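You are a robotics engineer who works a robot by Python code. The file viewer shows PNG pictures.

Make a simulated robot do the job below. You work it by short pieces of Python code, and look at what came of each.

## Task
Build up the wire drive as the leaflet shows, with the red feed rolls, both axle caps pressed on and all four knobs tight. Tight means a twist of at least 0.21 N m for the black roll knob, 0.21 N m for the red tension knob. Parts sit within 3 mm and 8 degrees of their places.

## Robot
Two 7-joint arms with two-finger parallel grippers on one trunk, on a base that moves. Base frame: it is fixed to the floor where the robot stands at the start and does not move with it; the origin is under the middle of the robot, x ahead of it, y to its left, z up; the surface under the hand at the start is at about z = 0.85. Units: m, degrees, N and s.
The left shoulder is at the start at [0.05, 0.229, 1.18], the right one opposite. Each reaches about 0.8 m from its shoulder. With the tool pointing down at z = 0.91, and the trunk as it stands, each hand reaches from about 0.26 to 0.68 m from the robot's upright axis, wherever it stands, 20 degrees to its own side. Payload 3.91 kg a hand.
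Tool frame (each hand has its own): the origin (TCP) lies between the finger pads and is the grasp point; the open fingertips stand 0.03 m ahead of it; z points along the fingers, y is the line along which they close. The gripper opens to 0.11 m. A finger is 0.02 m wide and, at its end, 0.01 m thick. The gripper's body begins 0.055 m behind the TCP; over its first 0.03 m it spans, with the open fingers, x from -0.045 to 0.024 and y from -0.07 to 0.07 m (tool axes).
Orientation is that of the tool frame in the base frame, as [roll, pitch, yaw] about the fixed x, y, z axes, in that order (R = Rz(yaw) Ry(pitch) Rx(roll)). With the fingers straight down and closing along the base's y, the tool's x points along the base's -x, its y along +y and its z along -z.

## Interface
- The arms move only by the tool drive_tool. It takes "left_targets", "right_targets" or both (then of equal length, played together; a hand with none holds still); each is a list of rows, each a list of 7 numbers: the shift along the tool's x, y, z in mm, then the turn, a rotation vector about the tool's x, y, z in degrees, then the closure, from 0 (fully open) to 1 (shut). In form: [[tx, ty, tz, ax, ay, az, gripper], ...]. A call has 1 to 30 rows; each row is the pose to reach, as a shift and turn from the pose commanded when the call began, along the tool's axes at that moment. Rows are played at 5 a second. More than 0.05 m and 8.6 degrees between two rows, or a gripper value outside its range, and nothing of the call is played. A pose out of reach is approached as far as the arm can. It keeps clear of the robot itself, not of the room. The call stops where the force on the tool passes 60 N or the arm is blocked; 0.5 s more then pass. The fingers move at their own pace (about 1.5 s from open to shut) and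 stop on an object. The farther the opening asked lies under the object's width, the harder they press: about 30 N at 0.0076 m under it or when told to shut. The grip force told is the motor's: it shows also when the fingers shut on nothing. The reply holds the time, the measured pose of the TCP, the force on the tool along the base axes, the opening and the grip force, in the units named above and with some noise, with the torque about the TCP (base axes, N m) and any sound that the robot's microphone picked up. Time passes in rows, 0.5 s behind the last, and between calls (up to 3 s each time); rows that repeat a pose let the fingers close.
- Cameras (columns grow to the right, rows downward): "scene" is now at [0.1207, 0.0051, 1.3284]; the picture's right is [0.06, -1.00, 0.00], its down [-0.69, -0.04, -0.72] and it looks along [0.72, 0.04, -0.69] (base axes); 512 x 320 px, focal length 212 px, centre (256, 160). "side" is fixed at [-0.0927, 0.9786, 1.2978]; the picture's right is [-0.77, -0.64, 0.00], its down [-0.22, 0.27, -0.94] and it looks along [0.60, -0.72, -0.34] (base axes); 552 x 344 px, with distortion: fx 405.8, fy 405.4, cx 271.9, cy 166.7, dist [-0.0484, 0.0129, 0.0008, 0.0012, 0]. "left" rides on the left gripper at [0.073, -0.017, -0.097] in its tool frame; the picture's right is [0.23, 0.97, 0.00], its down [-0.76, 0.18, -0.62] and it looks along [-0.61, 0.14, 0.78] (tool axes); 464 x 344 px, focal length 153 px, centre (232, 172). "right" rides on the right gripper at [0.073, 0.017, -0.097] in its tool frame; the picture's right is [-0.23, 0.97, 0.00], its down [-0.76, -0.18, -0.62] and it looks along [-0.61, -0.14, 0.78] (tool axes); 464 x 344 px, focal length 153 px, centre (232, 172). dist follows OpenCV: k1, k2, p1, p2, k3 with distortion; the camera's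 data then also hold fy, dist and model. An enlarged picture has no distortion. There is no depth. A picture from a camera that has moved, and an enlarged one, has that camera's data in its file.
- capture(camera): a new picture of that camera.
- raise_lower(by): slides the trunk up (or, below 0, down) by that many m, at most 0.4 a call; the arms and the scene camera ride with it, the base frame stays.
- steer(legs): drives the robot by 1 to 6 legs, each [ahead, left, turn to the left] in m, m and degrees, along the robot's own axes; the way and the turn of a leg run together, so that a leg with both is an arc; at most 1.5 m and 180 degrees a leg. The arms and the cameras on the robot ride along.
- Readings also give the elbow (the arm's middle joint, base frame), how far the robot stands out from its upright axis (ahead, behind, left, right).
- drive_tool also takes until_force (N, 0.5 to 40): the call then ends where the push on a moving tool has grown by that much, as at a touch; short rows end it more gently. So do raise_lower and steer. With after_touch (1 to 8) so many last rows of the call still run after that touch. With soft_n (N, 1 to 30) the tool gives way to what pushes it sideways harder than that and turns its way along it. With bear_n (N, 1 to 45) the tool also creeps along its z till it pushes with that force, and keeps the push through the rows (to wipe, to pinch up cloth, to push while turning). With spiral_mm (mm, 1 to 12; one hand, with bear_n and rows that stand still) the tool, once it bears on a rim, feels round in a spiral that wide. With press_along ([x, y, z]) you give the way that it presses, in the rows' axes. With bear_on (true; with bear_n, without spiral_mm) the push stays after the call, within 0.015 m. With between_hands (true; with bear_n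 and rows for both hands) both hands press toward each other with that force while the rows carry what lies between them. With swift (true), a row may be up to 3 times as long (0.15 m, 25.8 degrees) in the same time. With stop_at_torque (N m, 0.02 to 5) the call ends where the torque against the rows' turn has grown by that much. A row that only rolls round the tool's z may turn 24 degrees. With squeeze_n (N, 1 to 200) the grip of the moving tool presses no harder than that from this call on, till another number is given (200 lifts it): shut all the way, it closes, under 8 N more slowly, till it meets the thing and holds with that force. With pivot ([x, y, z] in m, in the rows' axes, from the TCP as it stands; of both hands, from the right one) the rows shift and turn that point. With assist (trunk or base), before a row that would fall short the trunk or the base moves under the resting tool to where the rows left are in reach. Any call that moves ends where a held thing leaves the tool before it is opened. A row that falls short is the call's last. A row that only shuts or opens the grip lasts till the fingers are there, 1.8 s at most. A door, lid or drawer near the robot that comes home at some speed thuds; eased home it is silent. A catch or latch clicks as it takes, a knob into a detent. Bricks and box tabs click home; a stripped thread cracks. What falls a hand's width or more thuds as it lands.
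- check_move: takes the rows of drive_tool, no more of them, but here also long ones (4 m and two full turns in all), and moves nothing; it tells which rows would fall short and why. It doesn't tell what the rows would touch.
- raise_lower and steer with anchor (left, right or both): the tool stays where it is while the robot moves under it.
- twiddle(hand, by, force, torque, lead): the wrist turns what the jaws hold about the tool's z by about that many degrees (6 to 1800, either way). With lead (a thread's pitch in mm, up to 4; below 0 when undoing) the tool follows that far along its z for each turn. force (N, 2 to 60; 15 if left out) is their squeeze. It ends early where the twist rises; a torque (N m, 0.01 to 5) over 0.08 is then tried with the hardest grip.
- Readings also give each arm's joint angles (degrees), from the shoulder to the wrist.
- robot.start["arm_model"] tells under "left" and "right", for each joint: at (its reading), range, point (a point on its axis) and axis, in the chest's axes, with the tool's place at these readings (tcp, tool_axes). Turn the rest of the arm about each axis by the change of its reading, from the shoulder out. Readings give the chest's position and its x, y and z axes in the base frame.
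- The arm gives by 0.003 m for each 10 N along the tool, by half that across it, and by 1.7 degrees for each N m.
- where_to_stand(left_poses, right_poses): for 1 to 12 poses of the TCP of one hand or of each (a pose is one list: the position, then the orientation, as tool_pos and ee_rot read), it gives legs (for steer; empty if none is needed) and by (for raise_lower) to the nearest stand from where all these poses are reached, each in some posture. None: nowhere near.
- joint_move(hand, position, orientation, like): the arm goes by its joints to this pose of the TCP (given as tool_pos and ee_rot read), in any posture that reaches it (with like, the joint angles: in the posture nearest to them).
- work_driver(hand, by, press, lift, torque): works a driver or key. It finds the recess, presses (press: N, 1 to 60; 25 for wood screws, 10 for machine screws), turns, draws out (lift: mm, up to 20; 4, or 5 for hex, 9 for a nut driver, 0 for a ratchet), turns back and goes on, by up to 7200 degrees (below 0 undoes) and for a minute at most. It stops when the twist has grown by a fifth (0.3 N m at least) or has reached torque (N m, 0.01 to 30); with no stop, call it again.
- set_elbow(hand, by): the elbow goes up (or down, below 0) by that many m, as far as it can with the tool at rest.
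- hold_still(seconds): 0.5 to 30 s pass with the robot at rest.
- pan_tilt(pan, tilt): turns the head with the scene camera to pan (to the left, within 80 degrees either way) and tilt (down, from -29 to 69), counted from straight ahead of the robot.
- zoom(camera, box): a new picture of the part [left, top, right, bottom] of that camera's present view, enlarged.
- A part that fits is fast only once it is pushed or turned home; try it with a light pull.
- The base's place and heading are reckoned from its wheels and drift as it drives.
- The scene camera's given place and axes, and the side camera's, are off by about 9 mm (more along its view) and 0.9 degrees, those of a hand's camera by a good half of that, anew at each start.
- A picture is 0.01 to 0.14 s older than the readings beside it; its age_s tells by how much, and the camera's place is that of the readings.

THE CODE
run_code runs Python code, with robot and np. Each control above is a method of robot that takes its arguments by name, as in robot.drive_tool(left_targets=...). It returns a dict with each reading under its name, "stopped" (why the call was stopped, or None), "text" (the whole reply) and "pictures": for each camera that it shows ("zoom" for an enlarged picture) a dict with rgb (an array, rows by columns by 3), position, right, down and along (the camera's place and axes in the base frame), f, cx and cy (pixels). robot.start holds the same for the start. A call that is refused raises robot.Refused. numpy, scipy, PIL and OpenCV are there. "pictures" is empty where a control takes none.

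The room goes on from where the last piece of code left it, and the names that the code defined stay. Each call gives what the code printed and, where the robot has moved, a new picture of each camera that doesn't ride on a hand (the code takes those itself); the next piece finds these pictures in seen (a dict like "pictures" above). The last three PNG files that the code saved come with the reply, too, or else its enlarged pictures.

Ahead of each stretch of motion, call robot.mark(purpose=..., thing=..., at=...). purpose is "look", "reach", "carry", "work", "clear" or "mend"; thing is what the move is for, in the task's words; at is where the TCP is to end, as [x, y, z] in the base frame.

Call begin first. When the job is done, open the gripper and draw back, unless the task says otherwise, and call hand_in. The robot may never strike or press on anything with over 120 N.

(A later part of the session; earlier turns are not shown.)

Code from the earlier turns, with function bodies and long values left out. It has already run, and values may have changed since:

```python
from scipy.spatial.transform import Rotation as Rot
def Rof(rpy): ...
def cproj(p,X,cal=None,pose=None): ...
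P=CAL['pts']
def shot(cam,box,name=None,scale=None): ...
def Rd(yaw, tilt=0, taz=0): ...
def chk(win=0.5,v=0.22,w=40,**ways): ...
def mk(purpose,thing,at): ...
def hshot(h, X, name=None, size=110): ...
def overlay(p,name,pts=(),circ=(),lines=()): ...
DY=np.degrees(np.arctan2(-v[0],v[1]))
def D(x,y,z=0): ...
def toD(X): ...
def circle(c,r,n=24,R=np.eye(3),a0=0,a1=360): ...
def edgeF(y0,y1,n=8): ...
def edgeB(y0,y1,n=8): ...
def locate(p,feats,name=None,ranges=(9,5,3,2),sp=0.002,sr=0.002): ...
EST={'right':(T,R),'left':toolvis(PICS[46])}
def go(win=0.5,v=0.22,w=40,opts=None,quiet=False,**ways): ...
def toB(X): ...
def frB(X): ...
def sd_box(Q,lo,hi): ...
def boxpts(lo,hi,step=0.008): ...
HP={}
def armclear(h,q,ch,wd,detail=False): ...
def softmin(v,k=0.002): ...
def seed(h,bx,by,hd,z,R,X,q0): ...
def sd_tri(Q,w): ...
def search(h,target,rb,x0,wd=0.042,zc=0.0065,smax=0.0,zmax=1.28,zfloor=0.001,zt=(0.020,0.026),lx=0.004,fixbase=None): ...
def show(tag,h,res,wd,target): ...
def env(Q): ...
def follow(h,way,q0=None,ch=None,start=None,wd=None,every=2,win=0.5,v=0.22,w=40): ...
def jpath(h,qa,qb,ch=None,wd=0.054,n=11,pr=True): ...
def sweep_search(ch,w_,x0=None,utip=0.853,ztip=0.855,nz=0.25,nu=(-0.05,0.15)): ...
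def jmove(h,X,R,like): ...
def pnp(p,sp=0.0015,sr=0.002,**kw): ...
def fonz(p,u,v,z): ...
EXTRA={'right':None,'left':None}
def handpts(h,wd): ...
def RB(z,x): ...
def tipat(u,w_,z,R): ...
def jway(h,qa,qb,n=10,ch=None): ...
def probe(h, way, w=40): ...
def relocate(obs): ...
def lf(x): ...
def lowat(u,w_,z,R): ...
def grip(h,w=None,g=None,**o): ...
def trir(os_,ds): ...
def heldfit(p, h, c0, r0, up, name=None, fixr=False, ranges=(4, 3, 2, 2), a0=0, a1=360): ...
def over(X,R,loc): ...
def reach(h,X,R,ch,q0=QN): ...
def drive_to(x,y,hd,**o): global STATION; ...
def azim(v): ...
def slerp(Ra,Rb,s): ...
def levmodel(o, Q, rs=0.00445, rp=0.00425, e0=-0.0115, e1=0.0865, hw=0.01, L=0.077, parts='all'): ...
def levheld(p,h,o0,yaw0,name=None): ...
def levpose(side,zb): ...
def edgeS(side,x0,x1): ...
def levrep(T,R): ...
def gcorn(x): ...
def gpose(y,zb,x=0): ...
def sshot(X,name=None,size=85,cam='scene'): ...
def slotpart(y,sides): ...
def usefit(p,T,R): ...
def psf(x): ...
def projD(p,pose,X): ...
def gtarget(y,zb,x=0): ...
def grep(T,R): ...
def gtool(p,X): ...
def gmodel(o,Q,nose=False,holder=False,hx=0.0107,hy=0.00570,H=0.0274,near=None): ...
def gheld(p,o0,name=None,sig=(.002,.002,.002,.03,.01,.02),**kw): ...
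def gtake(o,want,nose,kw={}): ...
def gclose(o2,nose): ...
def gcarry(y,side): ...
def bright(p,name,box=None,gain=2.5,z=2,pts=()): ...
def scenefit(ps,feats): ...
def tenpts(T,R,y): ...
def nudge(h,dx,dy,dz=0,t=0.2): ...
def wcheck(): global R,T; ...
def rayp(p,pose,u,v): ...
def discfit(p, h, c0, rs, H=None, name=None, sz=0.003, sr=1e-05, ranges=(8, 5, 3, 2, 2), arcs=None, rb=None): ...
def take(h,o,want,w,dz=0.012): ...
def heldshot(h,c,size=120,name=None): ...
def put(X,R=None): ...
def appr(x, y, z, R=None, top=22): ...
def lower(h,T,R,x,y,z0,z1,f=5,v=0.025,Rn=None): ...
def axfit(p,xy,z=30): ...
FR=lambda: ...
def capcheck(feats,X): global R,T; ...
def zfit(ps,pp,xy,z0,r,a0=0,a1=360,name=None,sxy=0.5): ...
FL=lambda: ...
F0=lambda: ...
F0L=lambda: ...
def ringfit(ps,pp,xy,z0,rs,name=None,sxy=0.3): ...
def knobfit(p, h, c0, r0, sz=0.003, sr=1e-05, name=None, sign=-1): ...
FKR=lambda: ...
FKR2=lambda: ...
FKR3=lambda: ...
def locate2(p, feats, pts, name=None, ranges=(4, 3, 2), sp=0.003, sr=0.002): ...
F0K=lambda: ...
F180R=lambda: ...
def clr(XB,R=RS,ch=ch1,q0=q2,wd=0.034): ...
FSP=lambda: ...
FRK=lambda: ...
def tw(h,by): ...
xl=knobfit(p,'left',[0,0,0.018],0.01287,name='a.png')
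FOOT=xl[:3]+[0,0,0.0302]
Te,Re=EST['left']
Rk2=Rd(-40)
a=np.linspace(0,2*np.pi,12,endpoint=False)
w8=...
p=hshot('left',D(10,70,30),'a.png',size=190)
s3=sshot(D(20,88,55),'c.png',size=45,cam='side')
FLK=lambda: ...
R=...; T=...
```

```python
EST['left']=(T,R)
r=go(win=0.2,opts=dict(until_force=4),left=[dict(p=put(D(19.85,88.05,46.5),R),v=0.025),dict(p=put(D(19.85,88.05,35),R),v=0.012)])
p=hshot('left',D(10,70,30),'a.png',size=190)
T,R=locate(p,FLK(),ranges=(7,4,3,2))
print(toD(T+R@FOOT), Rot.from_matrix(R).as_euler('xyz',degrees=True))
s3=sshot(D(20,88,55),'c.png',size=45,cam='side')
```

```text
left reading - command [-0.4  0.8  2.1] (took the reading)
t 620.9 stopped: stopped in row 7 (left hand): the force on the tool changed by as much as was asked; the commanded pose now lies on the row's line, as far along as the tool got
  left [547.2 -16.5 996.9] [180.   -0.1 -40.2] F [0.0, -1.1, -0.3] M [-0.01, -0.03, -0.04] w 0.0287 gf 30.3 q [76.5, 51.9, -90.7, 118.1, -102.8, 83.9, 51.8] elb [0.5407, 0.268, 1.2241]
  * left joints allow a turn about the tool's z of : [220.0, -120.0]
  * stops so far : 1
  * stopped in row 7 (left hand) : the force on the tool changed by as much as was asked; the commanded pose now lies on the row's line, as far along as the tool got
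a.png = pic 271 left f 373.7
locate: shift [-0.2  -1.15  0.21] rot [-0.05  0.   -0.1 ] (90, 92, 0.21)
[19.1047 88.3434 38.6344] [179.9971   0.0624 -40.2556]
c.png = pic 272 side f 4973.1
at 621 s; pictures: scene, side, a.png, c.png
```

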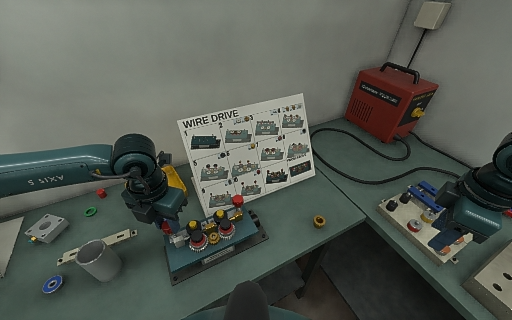

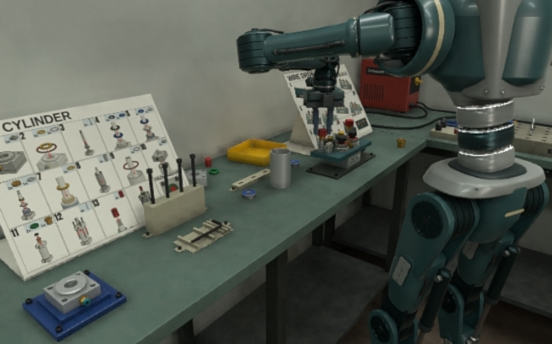

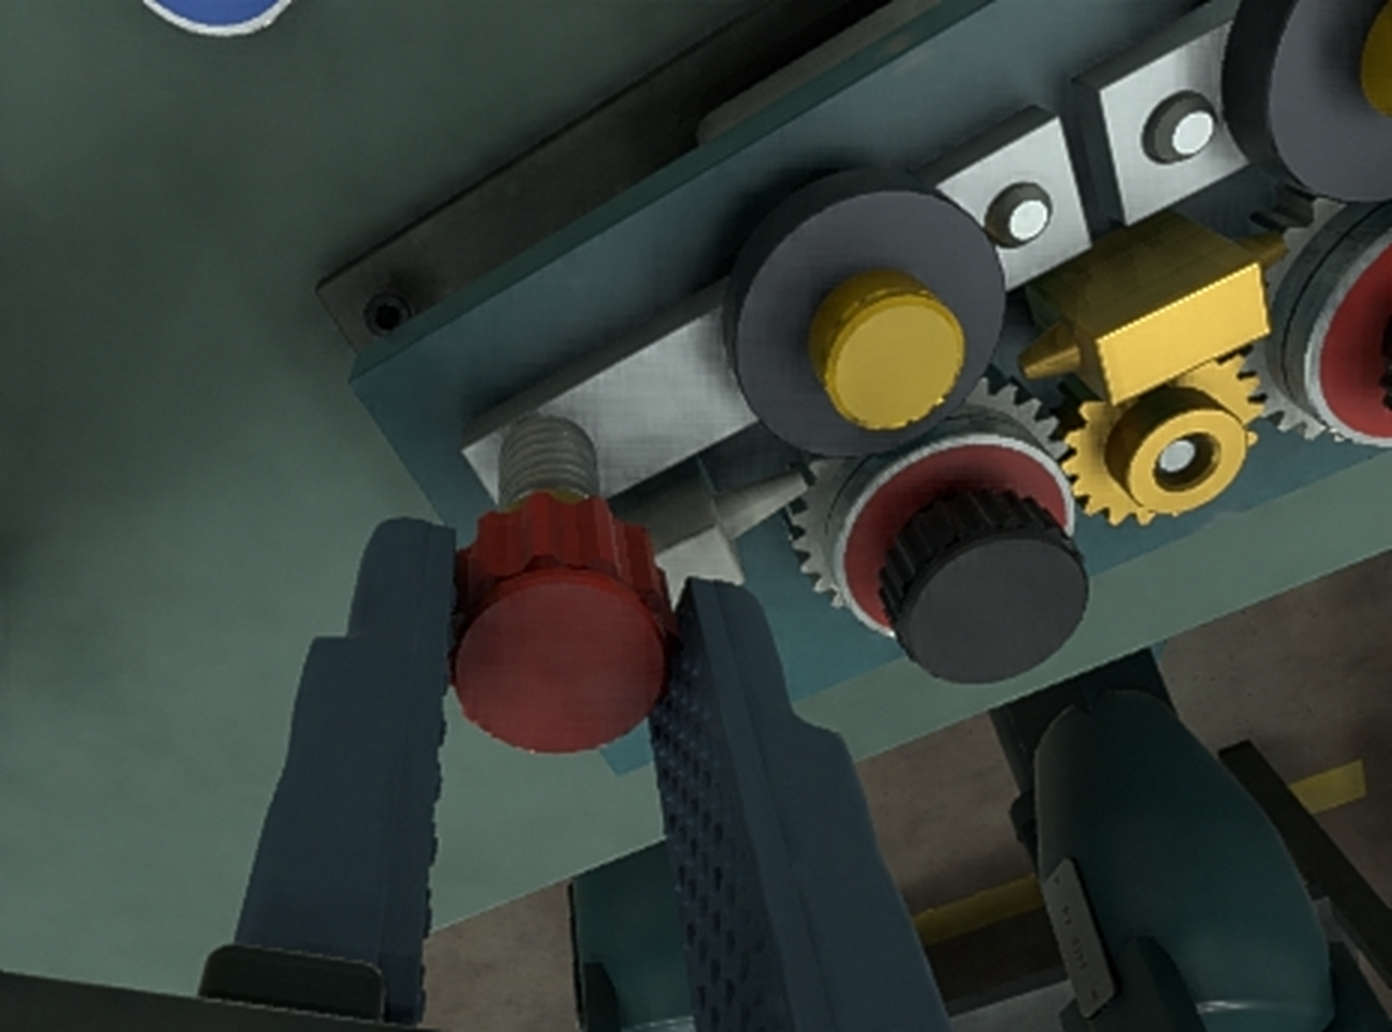

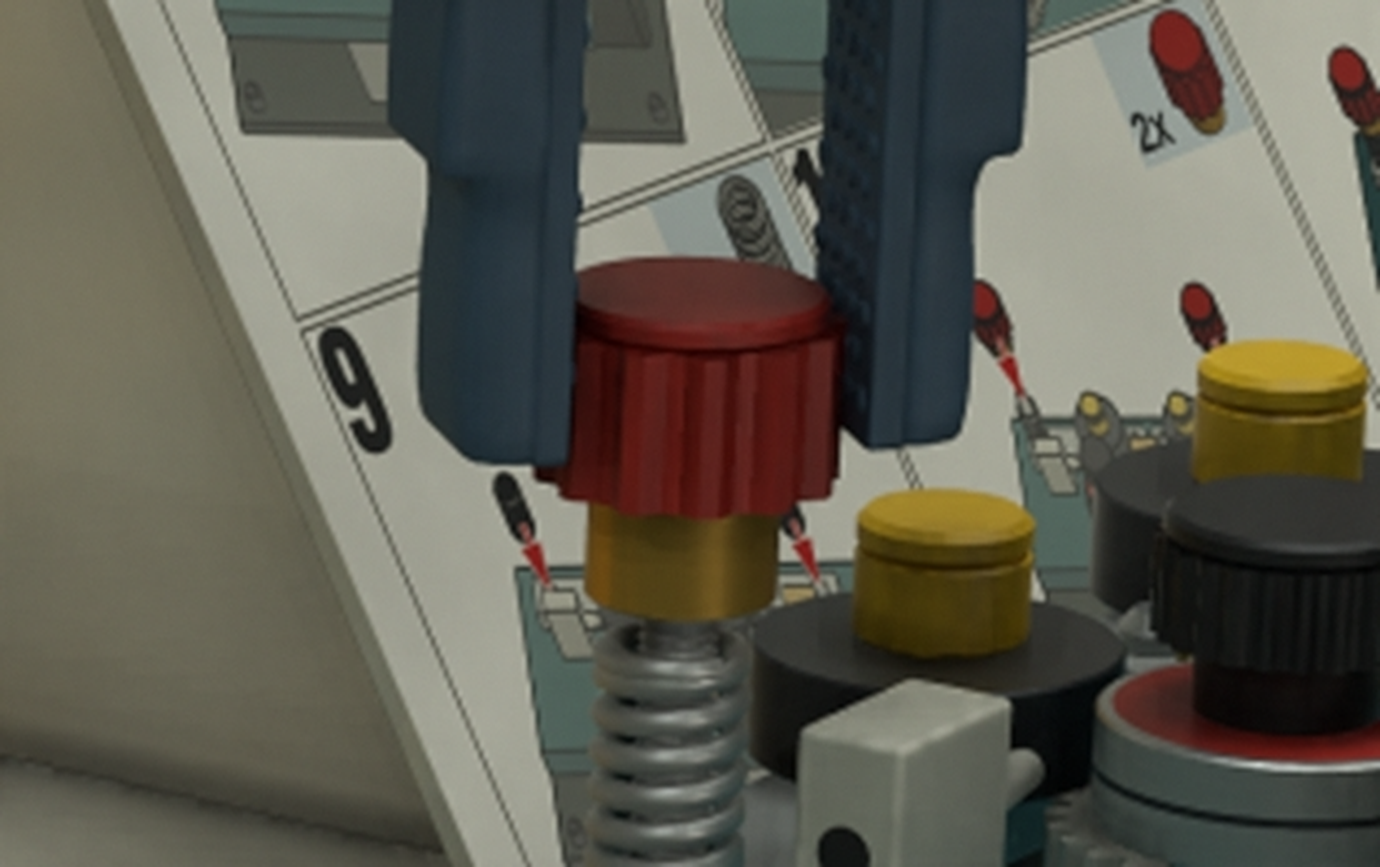

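```python
mk('work','red tension knob',put(D(20,88,34),R))
r=tw('left',1620)
s3=sshot(D(20,88,55),'c.png',size=45,cam='side')
```

```text
clock: 681.0
left_tool_pos: [0.5467, -0.0294, 0.9938]
left_ee_rot: [-179.8, -0.3, 118.8]
left_wrist_force: [0.6, 0.0, -0.4]
left_mean force: [-0.29, 0.2, -0.07]
left_torque: [-0.03, 0.0, 0.01]
left_grip_width: 0.045
left_finger_force: 0.0
left_joint angles: [66.0, 51.1, -78.8, 117.5, -106.3, 90.2, -150.3]
left_elbow: [0.5352, 0.271, 1.1901]
stops so far: 1
fingers rolled: 1100.0
strokes: 7
c.png = pic 273 side f 4973.1
at 681 s; pictures: scene, side, c.png
```

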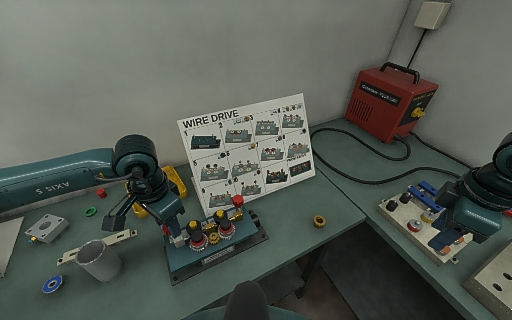

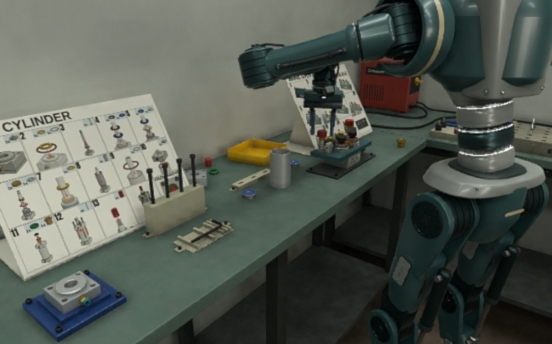

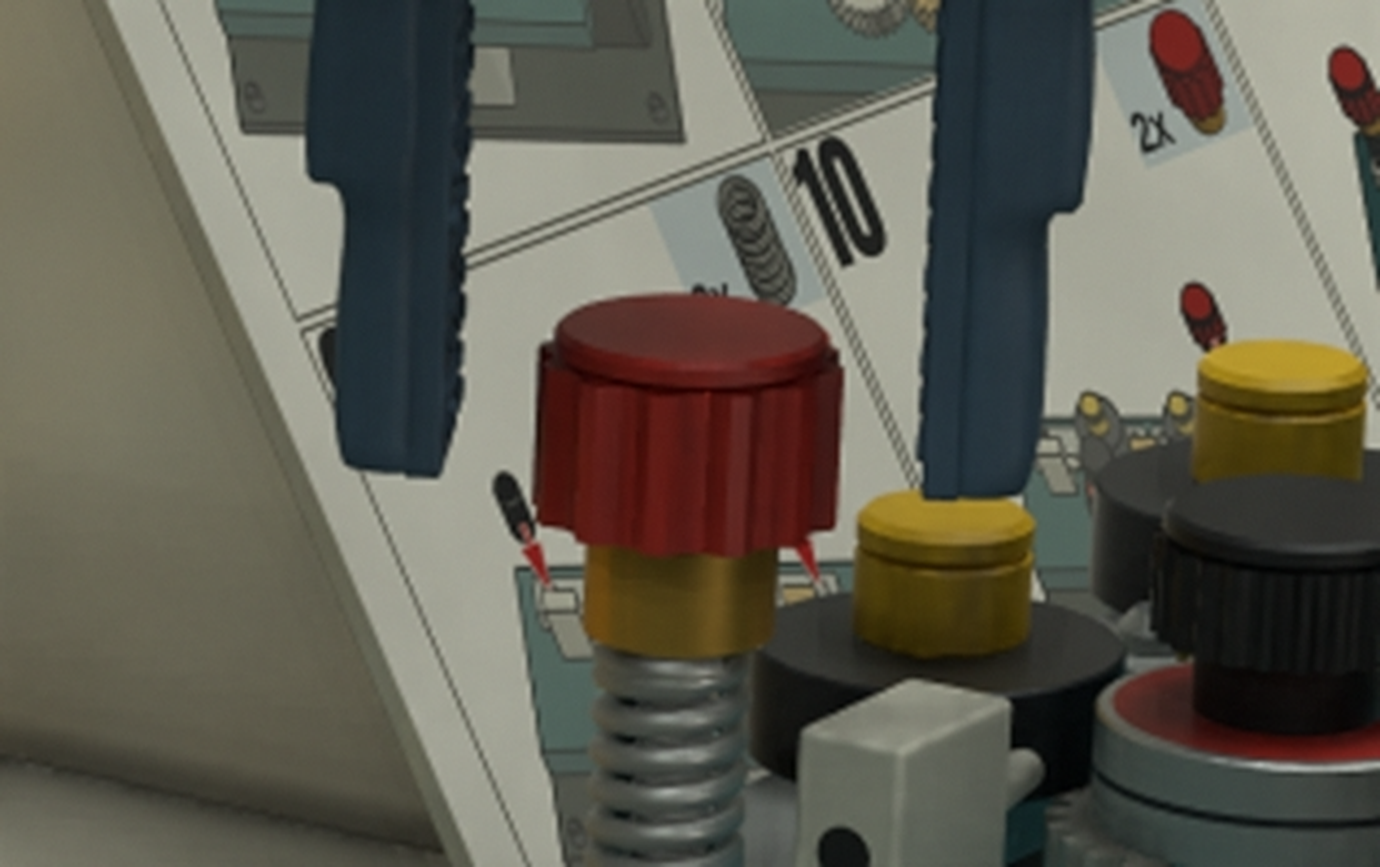

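```python
r=tw('left',720)
s3=sshot(D(20,88,55),'c.png',size=45,cam='side')
```

```text
clock: 723.0
left_tool_pos: [0.5464, -0.0306, 0.9932]
left_ee_rot: [179.6, 0.3, -106.9]
left_wrist_force: [-0.9, 0.2, -0.5]
left_mean force: [0.03, 0.21, -0.16]
left_torque: [0.0, 0.01, -0.01]
left_grip_width: 0.0446
left_finger_force: 0.2
left_joint angles: [55.0, 48.7, -65.8, 117.3, -111.1, 97.4, -18.3]
left_elbow: [0.52, 0.2671, 1.1524]
stops so far: 1
fingers rolled: 363.0
strokes: 5
stopped: the twist at the wrist rose to the torque asked for
c.png = pic 274 side f 4973.1
at 723 s; pictures: scene, side, c.png
```

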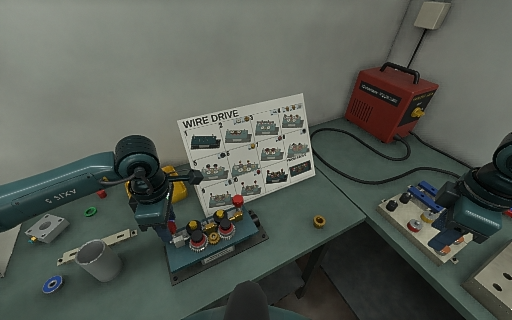

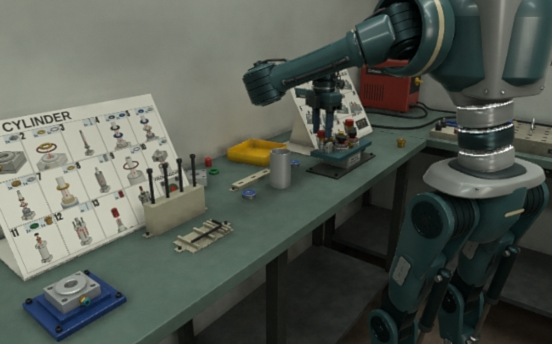

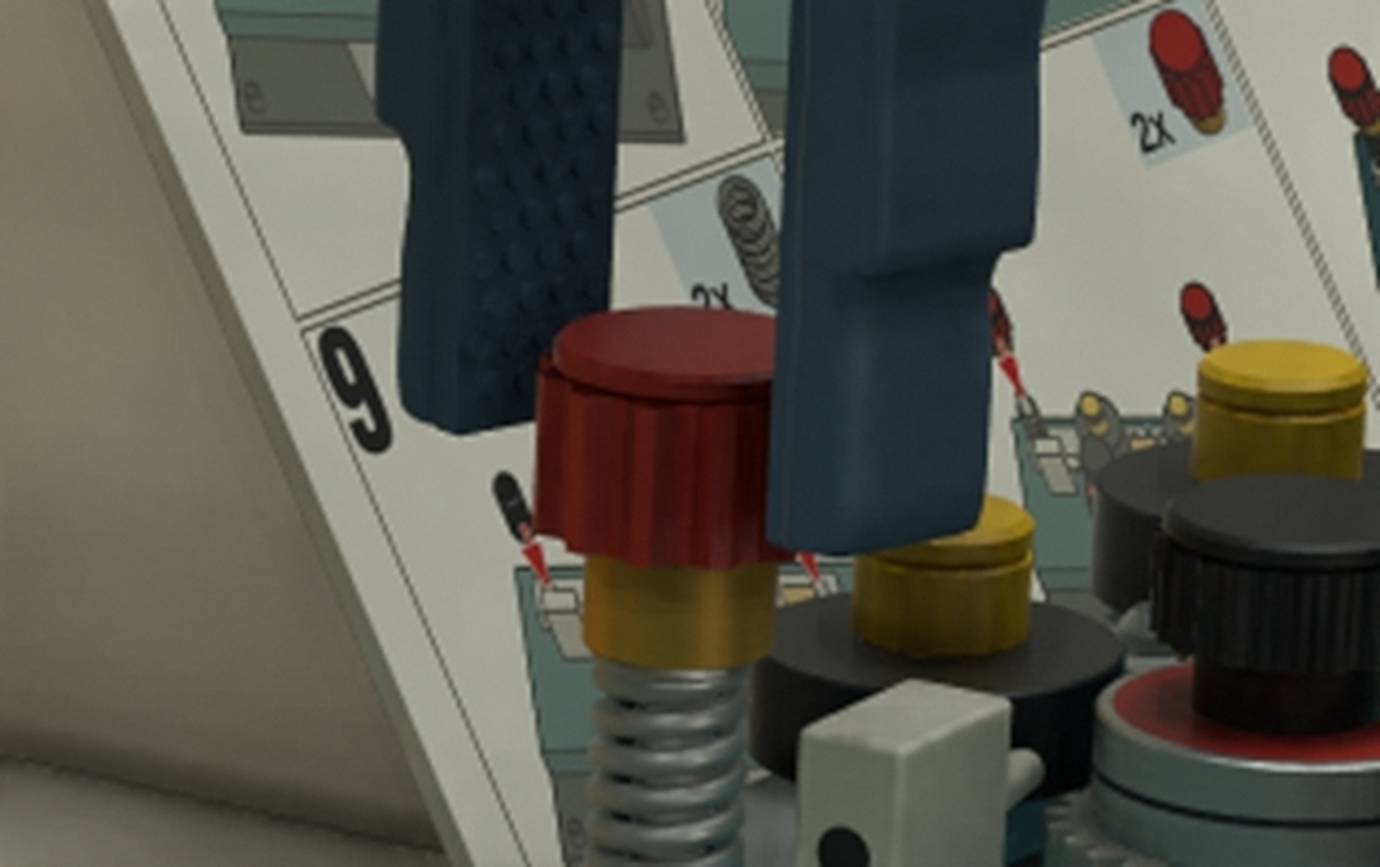

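```python
EXTRA['left']=None; HP.clear()
Te,Re=EST['left']
w9=[dict(p=Te+[0,0,0.045],v=0.12),dict(p=np.array([0.555,0.06,1.065]),w=0.06),dict(p=np.array([0.56,0.17,1.08]))]
q9,_=follow('left',w9,every=2)
rr=chk(left=w9)
assert 'every row' in rr['text']
mk('clear','wire drive',[0.56,0.17,1.08])
r=go(left=w9)
s=sshot(D(0,0,25),'a.png',size=125)
s2=sshot(D(0,0,25),'b.png',size=90,cam='side')
sl=shot('scene',[180,92,320,212],'c.png')
```

```text
2 [ 546.  -39. 1012.] [  57.   49.  -65.  118. -109.   99.  -17.] err 0.0 elb [ 532.  257. 1162.] restH 22.2 zmin 0.9814
4 [ 551.   -3. 1051.] [  61.   57.  -63.  123. -101.  101.  -19.] err 0.0 elb [ 526.  291. 1192.] restH 65.5 zmin 1.0203
6 [ 561.   81. 1071.] [ 61.  75. -61. 127. -95.  96. -30.] err 0.0 elb [ 478.  368. 1234.] restH 91.4 zmin 1.0406
8 [ 566.  145. 1080.] [ 57.  89. -57. 128. -91.  91. -42.] err 0.0 elb [ 428.  410. 1269.] restH 98.3 zmin 1.0493
9 [ 566.  147. 1080.] [ 57.  89. -57. 128. -90.  90. -42.] err 0.0 elb [ 426.  411. 1271.] restH 98.7 zmin 1.0497
9 rows: every row is in reach
left reading - command [-0.9  0.7 -1. ] 
t 725.4 stopped: None
  left [ 559.1  170.7 1079. ] [ 179.6    0.2 -105.9] F [0.6, -0.1, 0.5] M [0.0, -0.01, 0.03] w 0.06 gf 0.1 q [53.0, 89.4, -53.3, 127.9, -90.4, 90.3, -42.5] elb [0.4172, 0.4171, 1.272]
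  * left joints allow a turn about the tool's z of : [130.0, -210.0]
  * stops so far : 1
a.png = pic 275 scene f 867.7
b.png = pic 276 side f 2477.2
c.png = pic 277 scene f 564.9
at 725 s; pictures: scene, side, a.png, b.png, c.png
```

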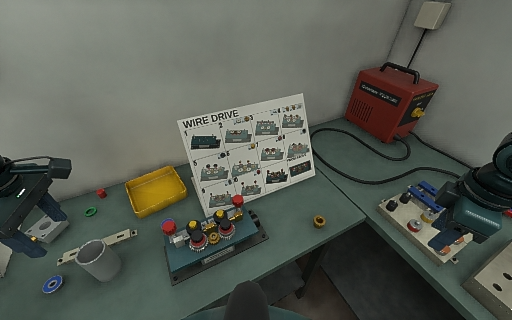

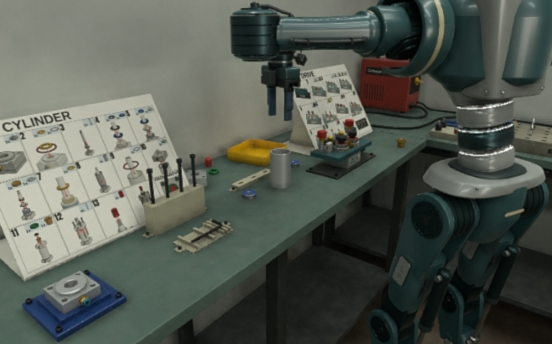

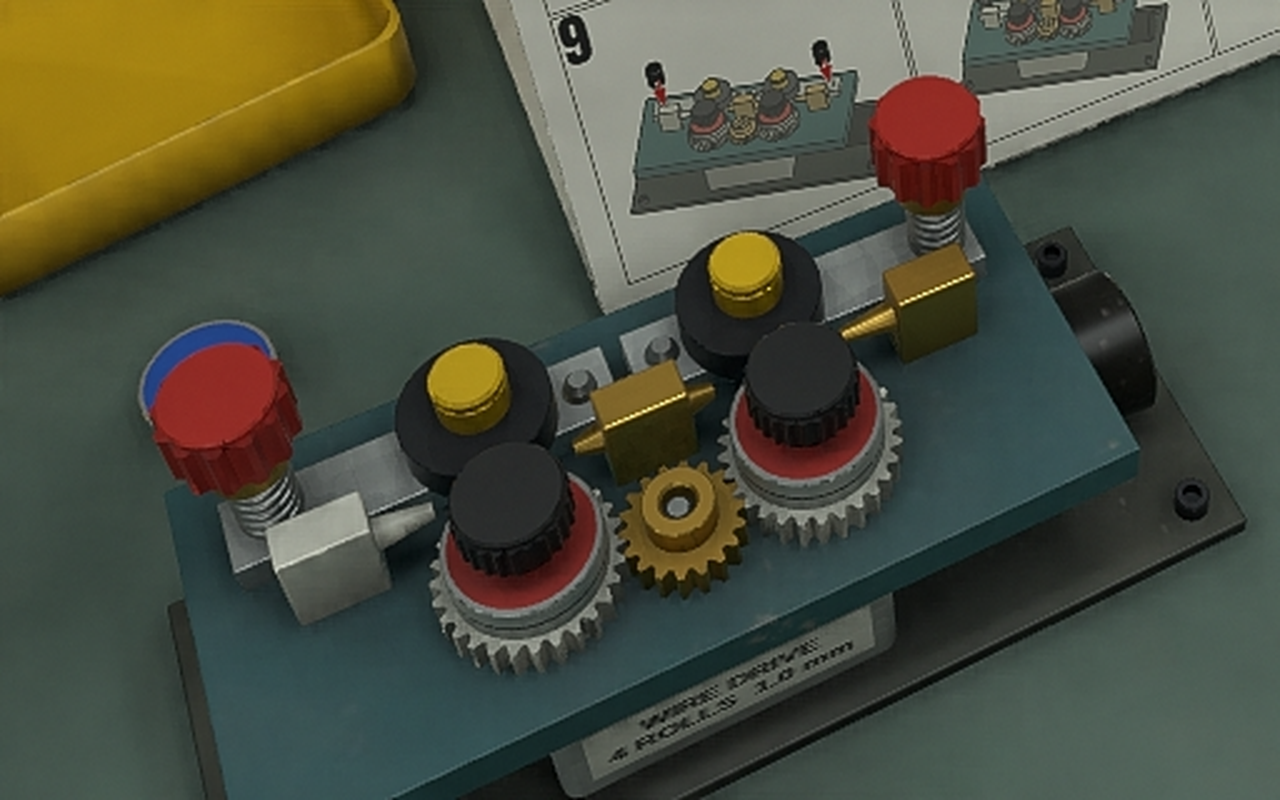

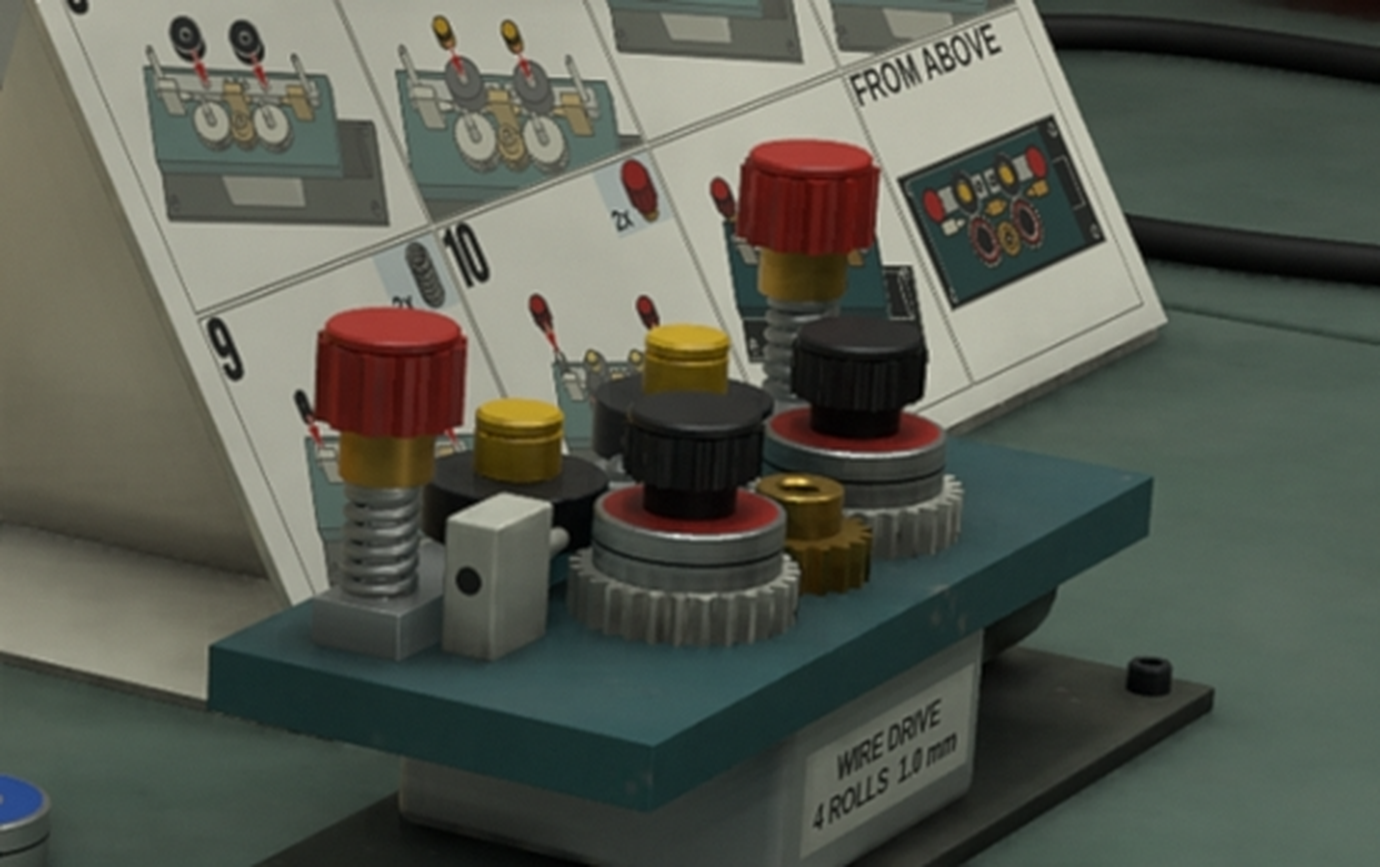

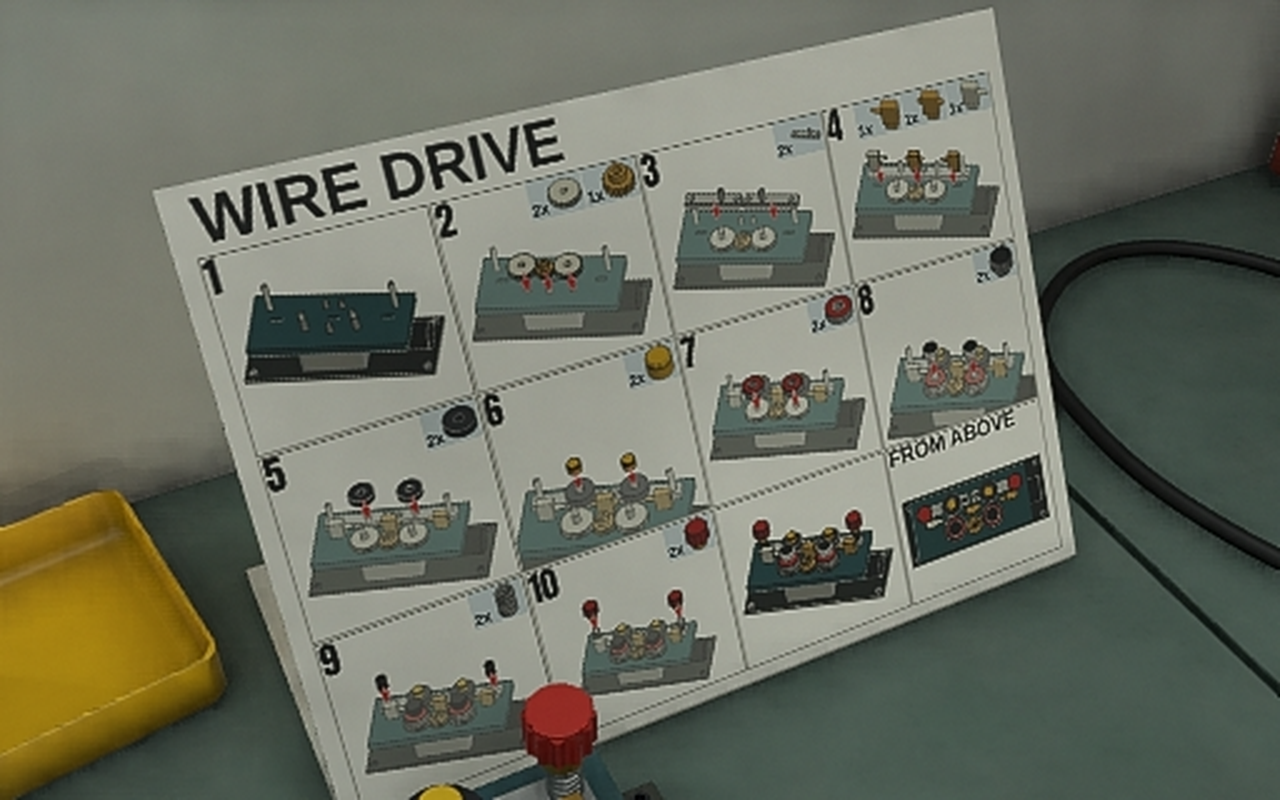

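```python
pp=scenefit(s,['pvL','pvR','pin',edgeF(-105,70),edgeB(-15,15),edgeS(-1,-50,10),edgeS(1,-20,15)])
for nm,xy,z0,rr_ in (('capL',(20,36),35.4,8.3),('capR',(20,-36),35.4,8.3),('blackL',(-20,36),42.5,12.44),('blackR',(-20,-36),42.5,12.44),('redL',(20,88),64,12.87),('redR',(20,-88),64,12.87)):
    print(nm,ringfit(s,pp,xy,z0,[rr_]))
sw=shot('scene',[0,90,350,309],'a.png')
overlay(sw,'a.png',pts=[P[k] for k in ('blue1','blue2','tube','bush','lfTL','lfTR','lfBR','blkhole')])
sd=shot('side',[0,60,400,309],'b.png')
overlay(sd,'b.png',pts=[P[k] for k in ('blue1','blue2','tube','bush','lfTL','keyL','keyR','hbR','hbL','cbFR','cbBR')])
pz=shot('scene',[278,152,320,180],'c.png')
```

```text
scene fit (84, 84, 0.19)
capL (array([19.97, 35.77, 34.17]), (22, 24, 0.67))
capR (array([ 19.99, -35.91,  35.06]), (24, 24, 0.68))
blackL (array([-20.01,  36.02,  42.7 ]), (24, 24, 0.27))
blackR (array([-20.01, -35.81,  42.68]), (23, 24, 0.63))
redL (array([19.99, 88.14, 64.33]), (24, 24, 0.44))
redR (array([ 19.99, -88.13,  64.36]), (24, 24, 0.47))
a.png = pic 278 scene f 309.5
a.png = pic 278 scene
b.png = pic 279 side f 548.3
b.png = pic 279 side
c.png = pic 280 scene f 2420.9
at 725 s; pictures: a.png, b.png, c.png
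```

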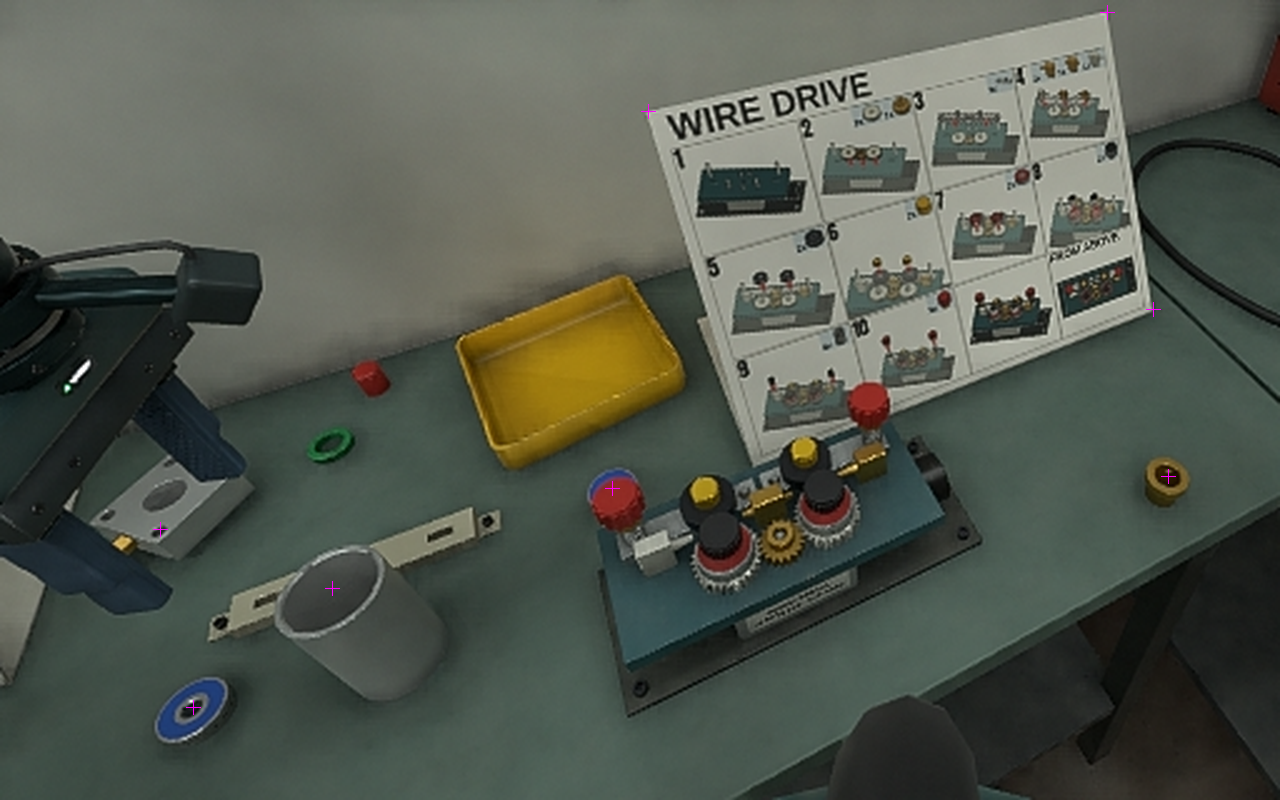

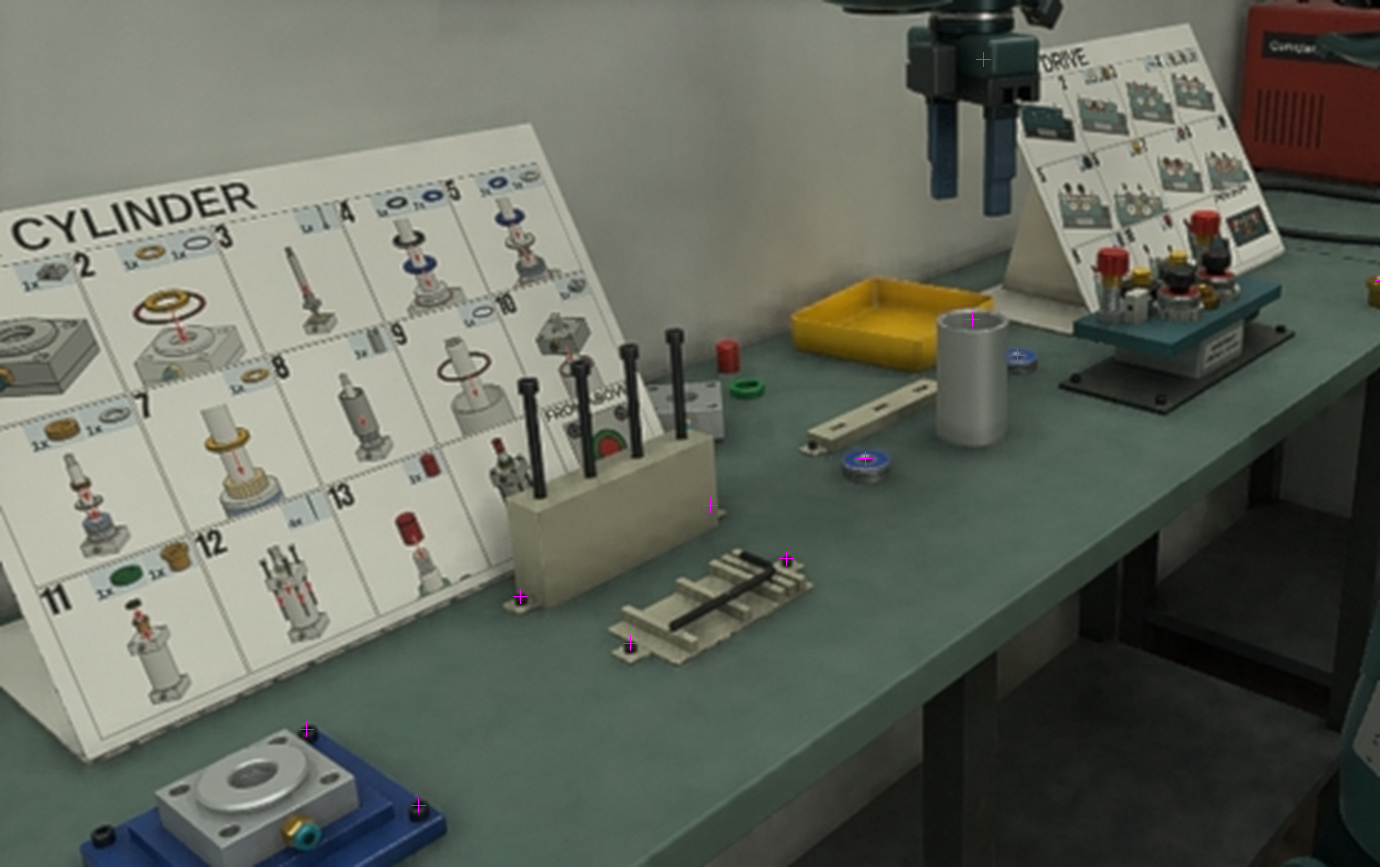

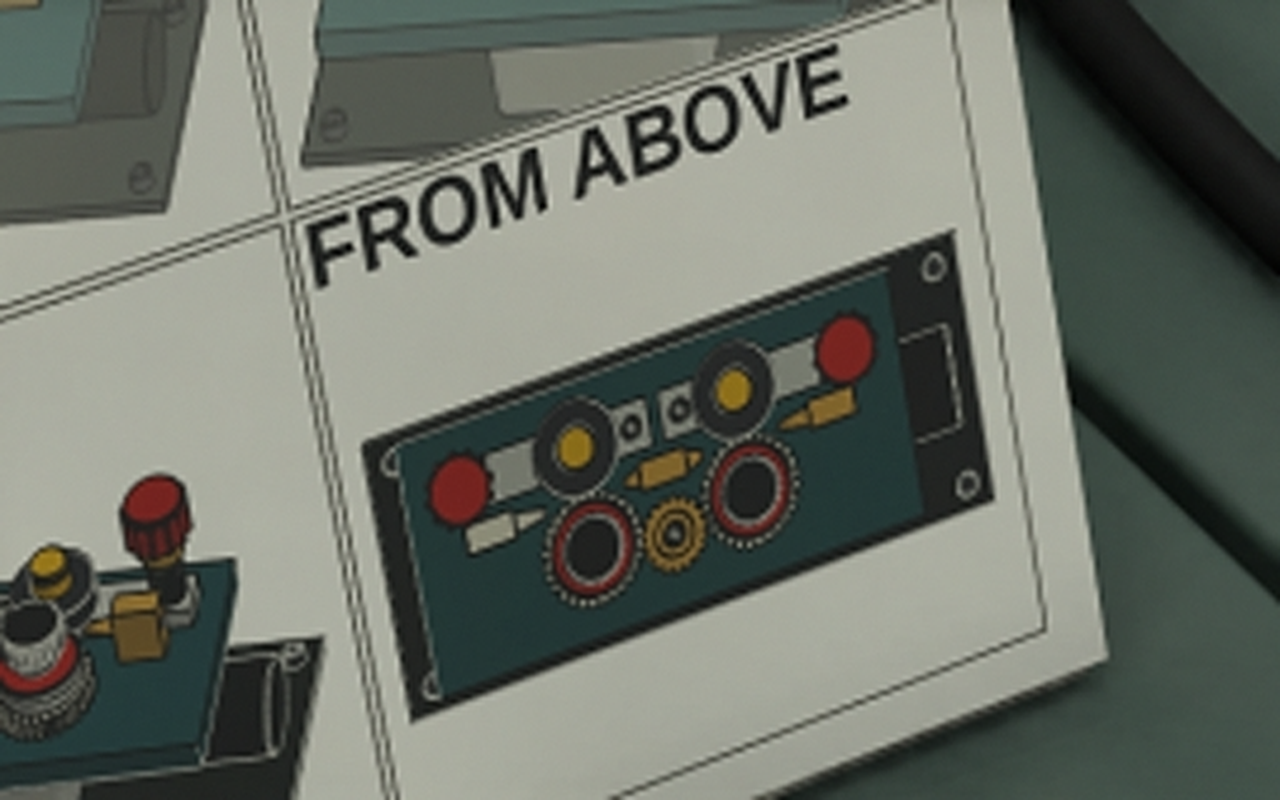

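Request:
hand_in()

```text
Handed in.
```

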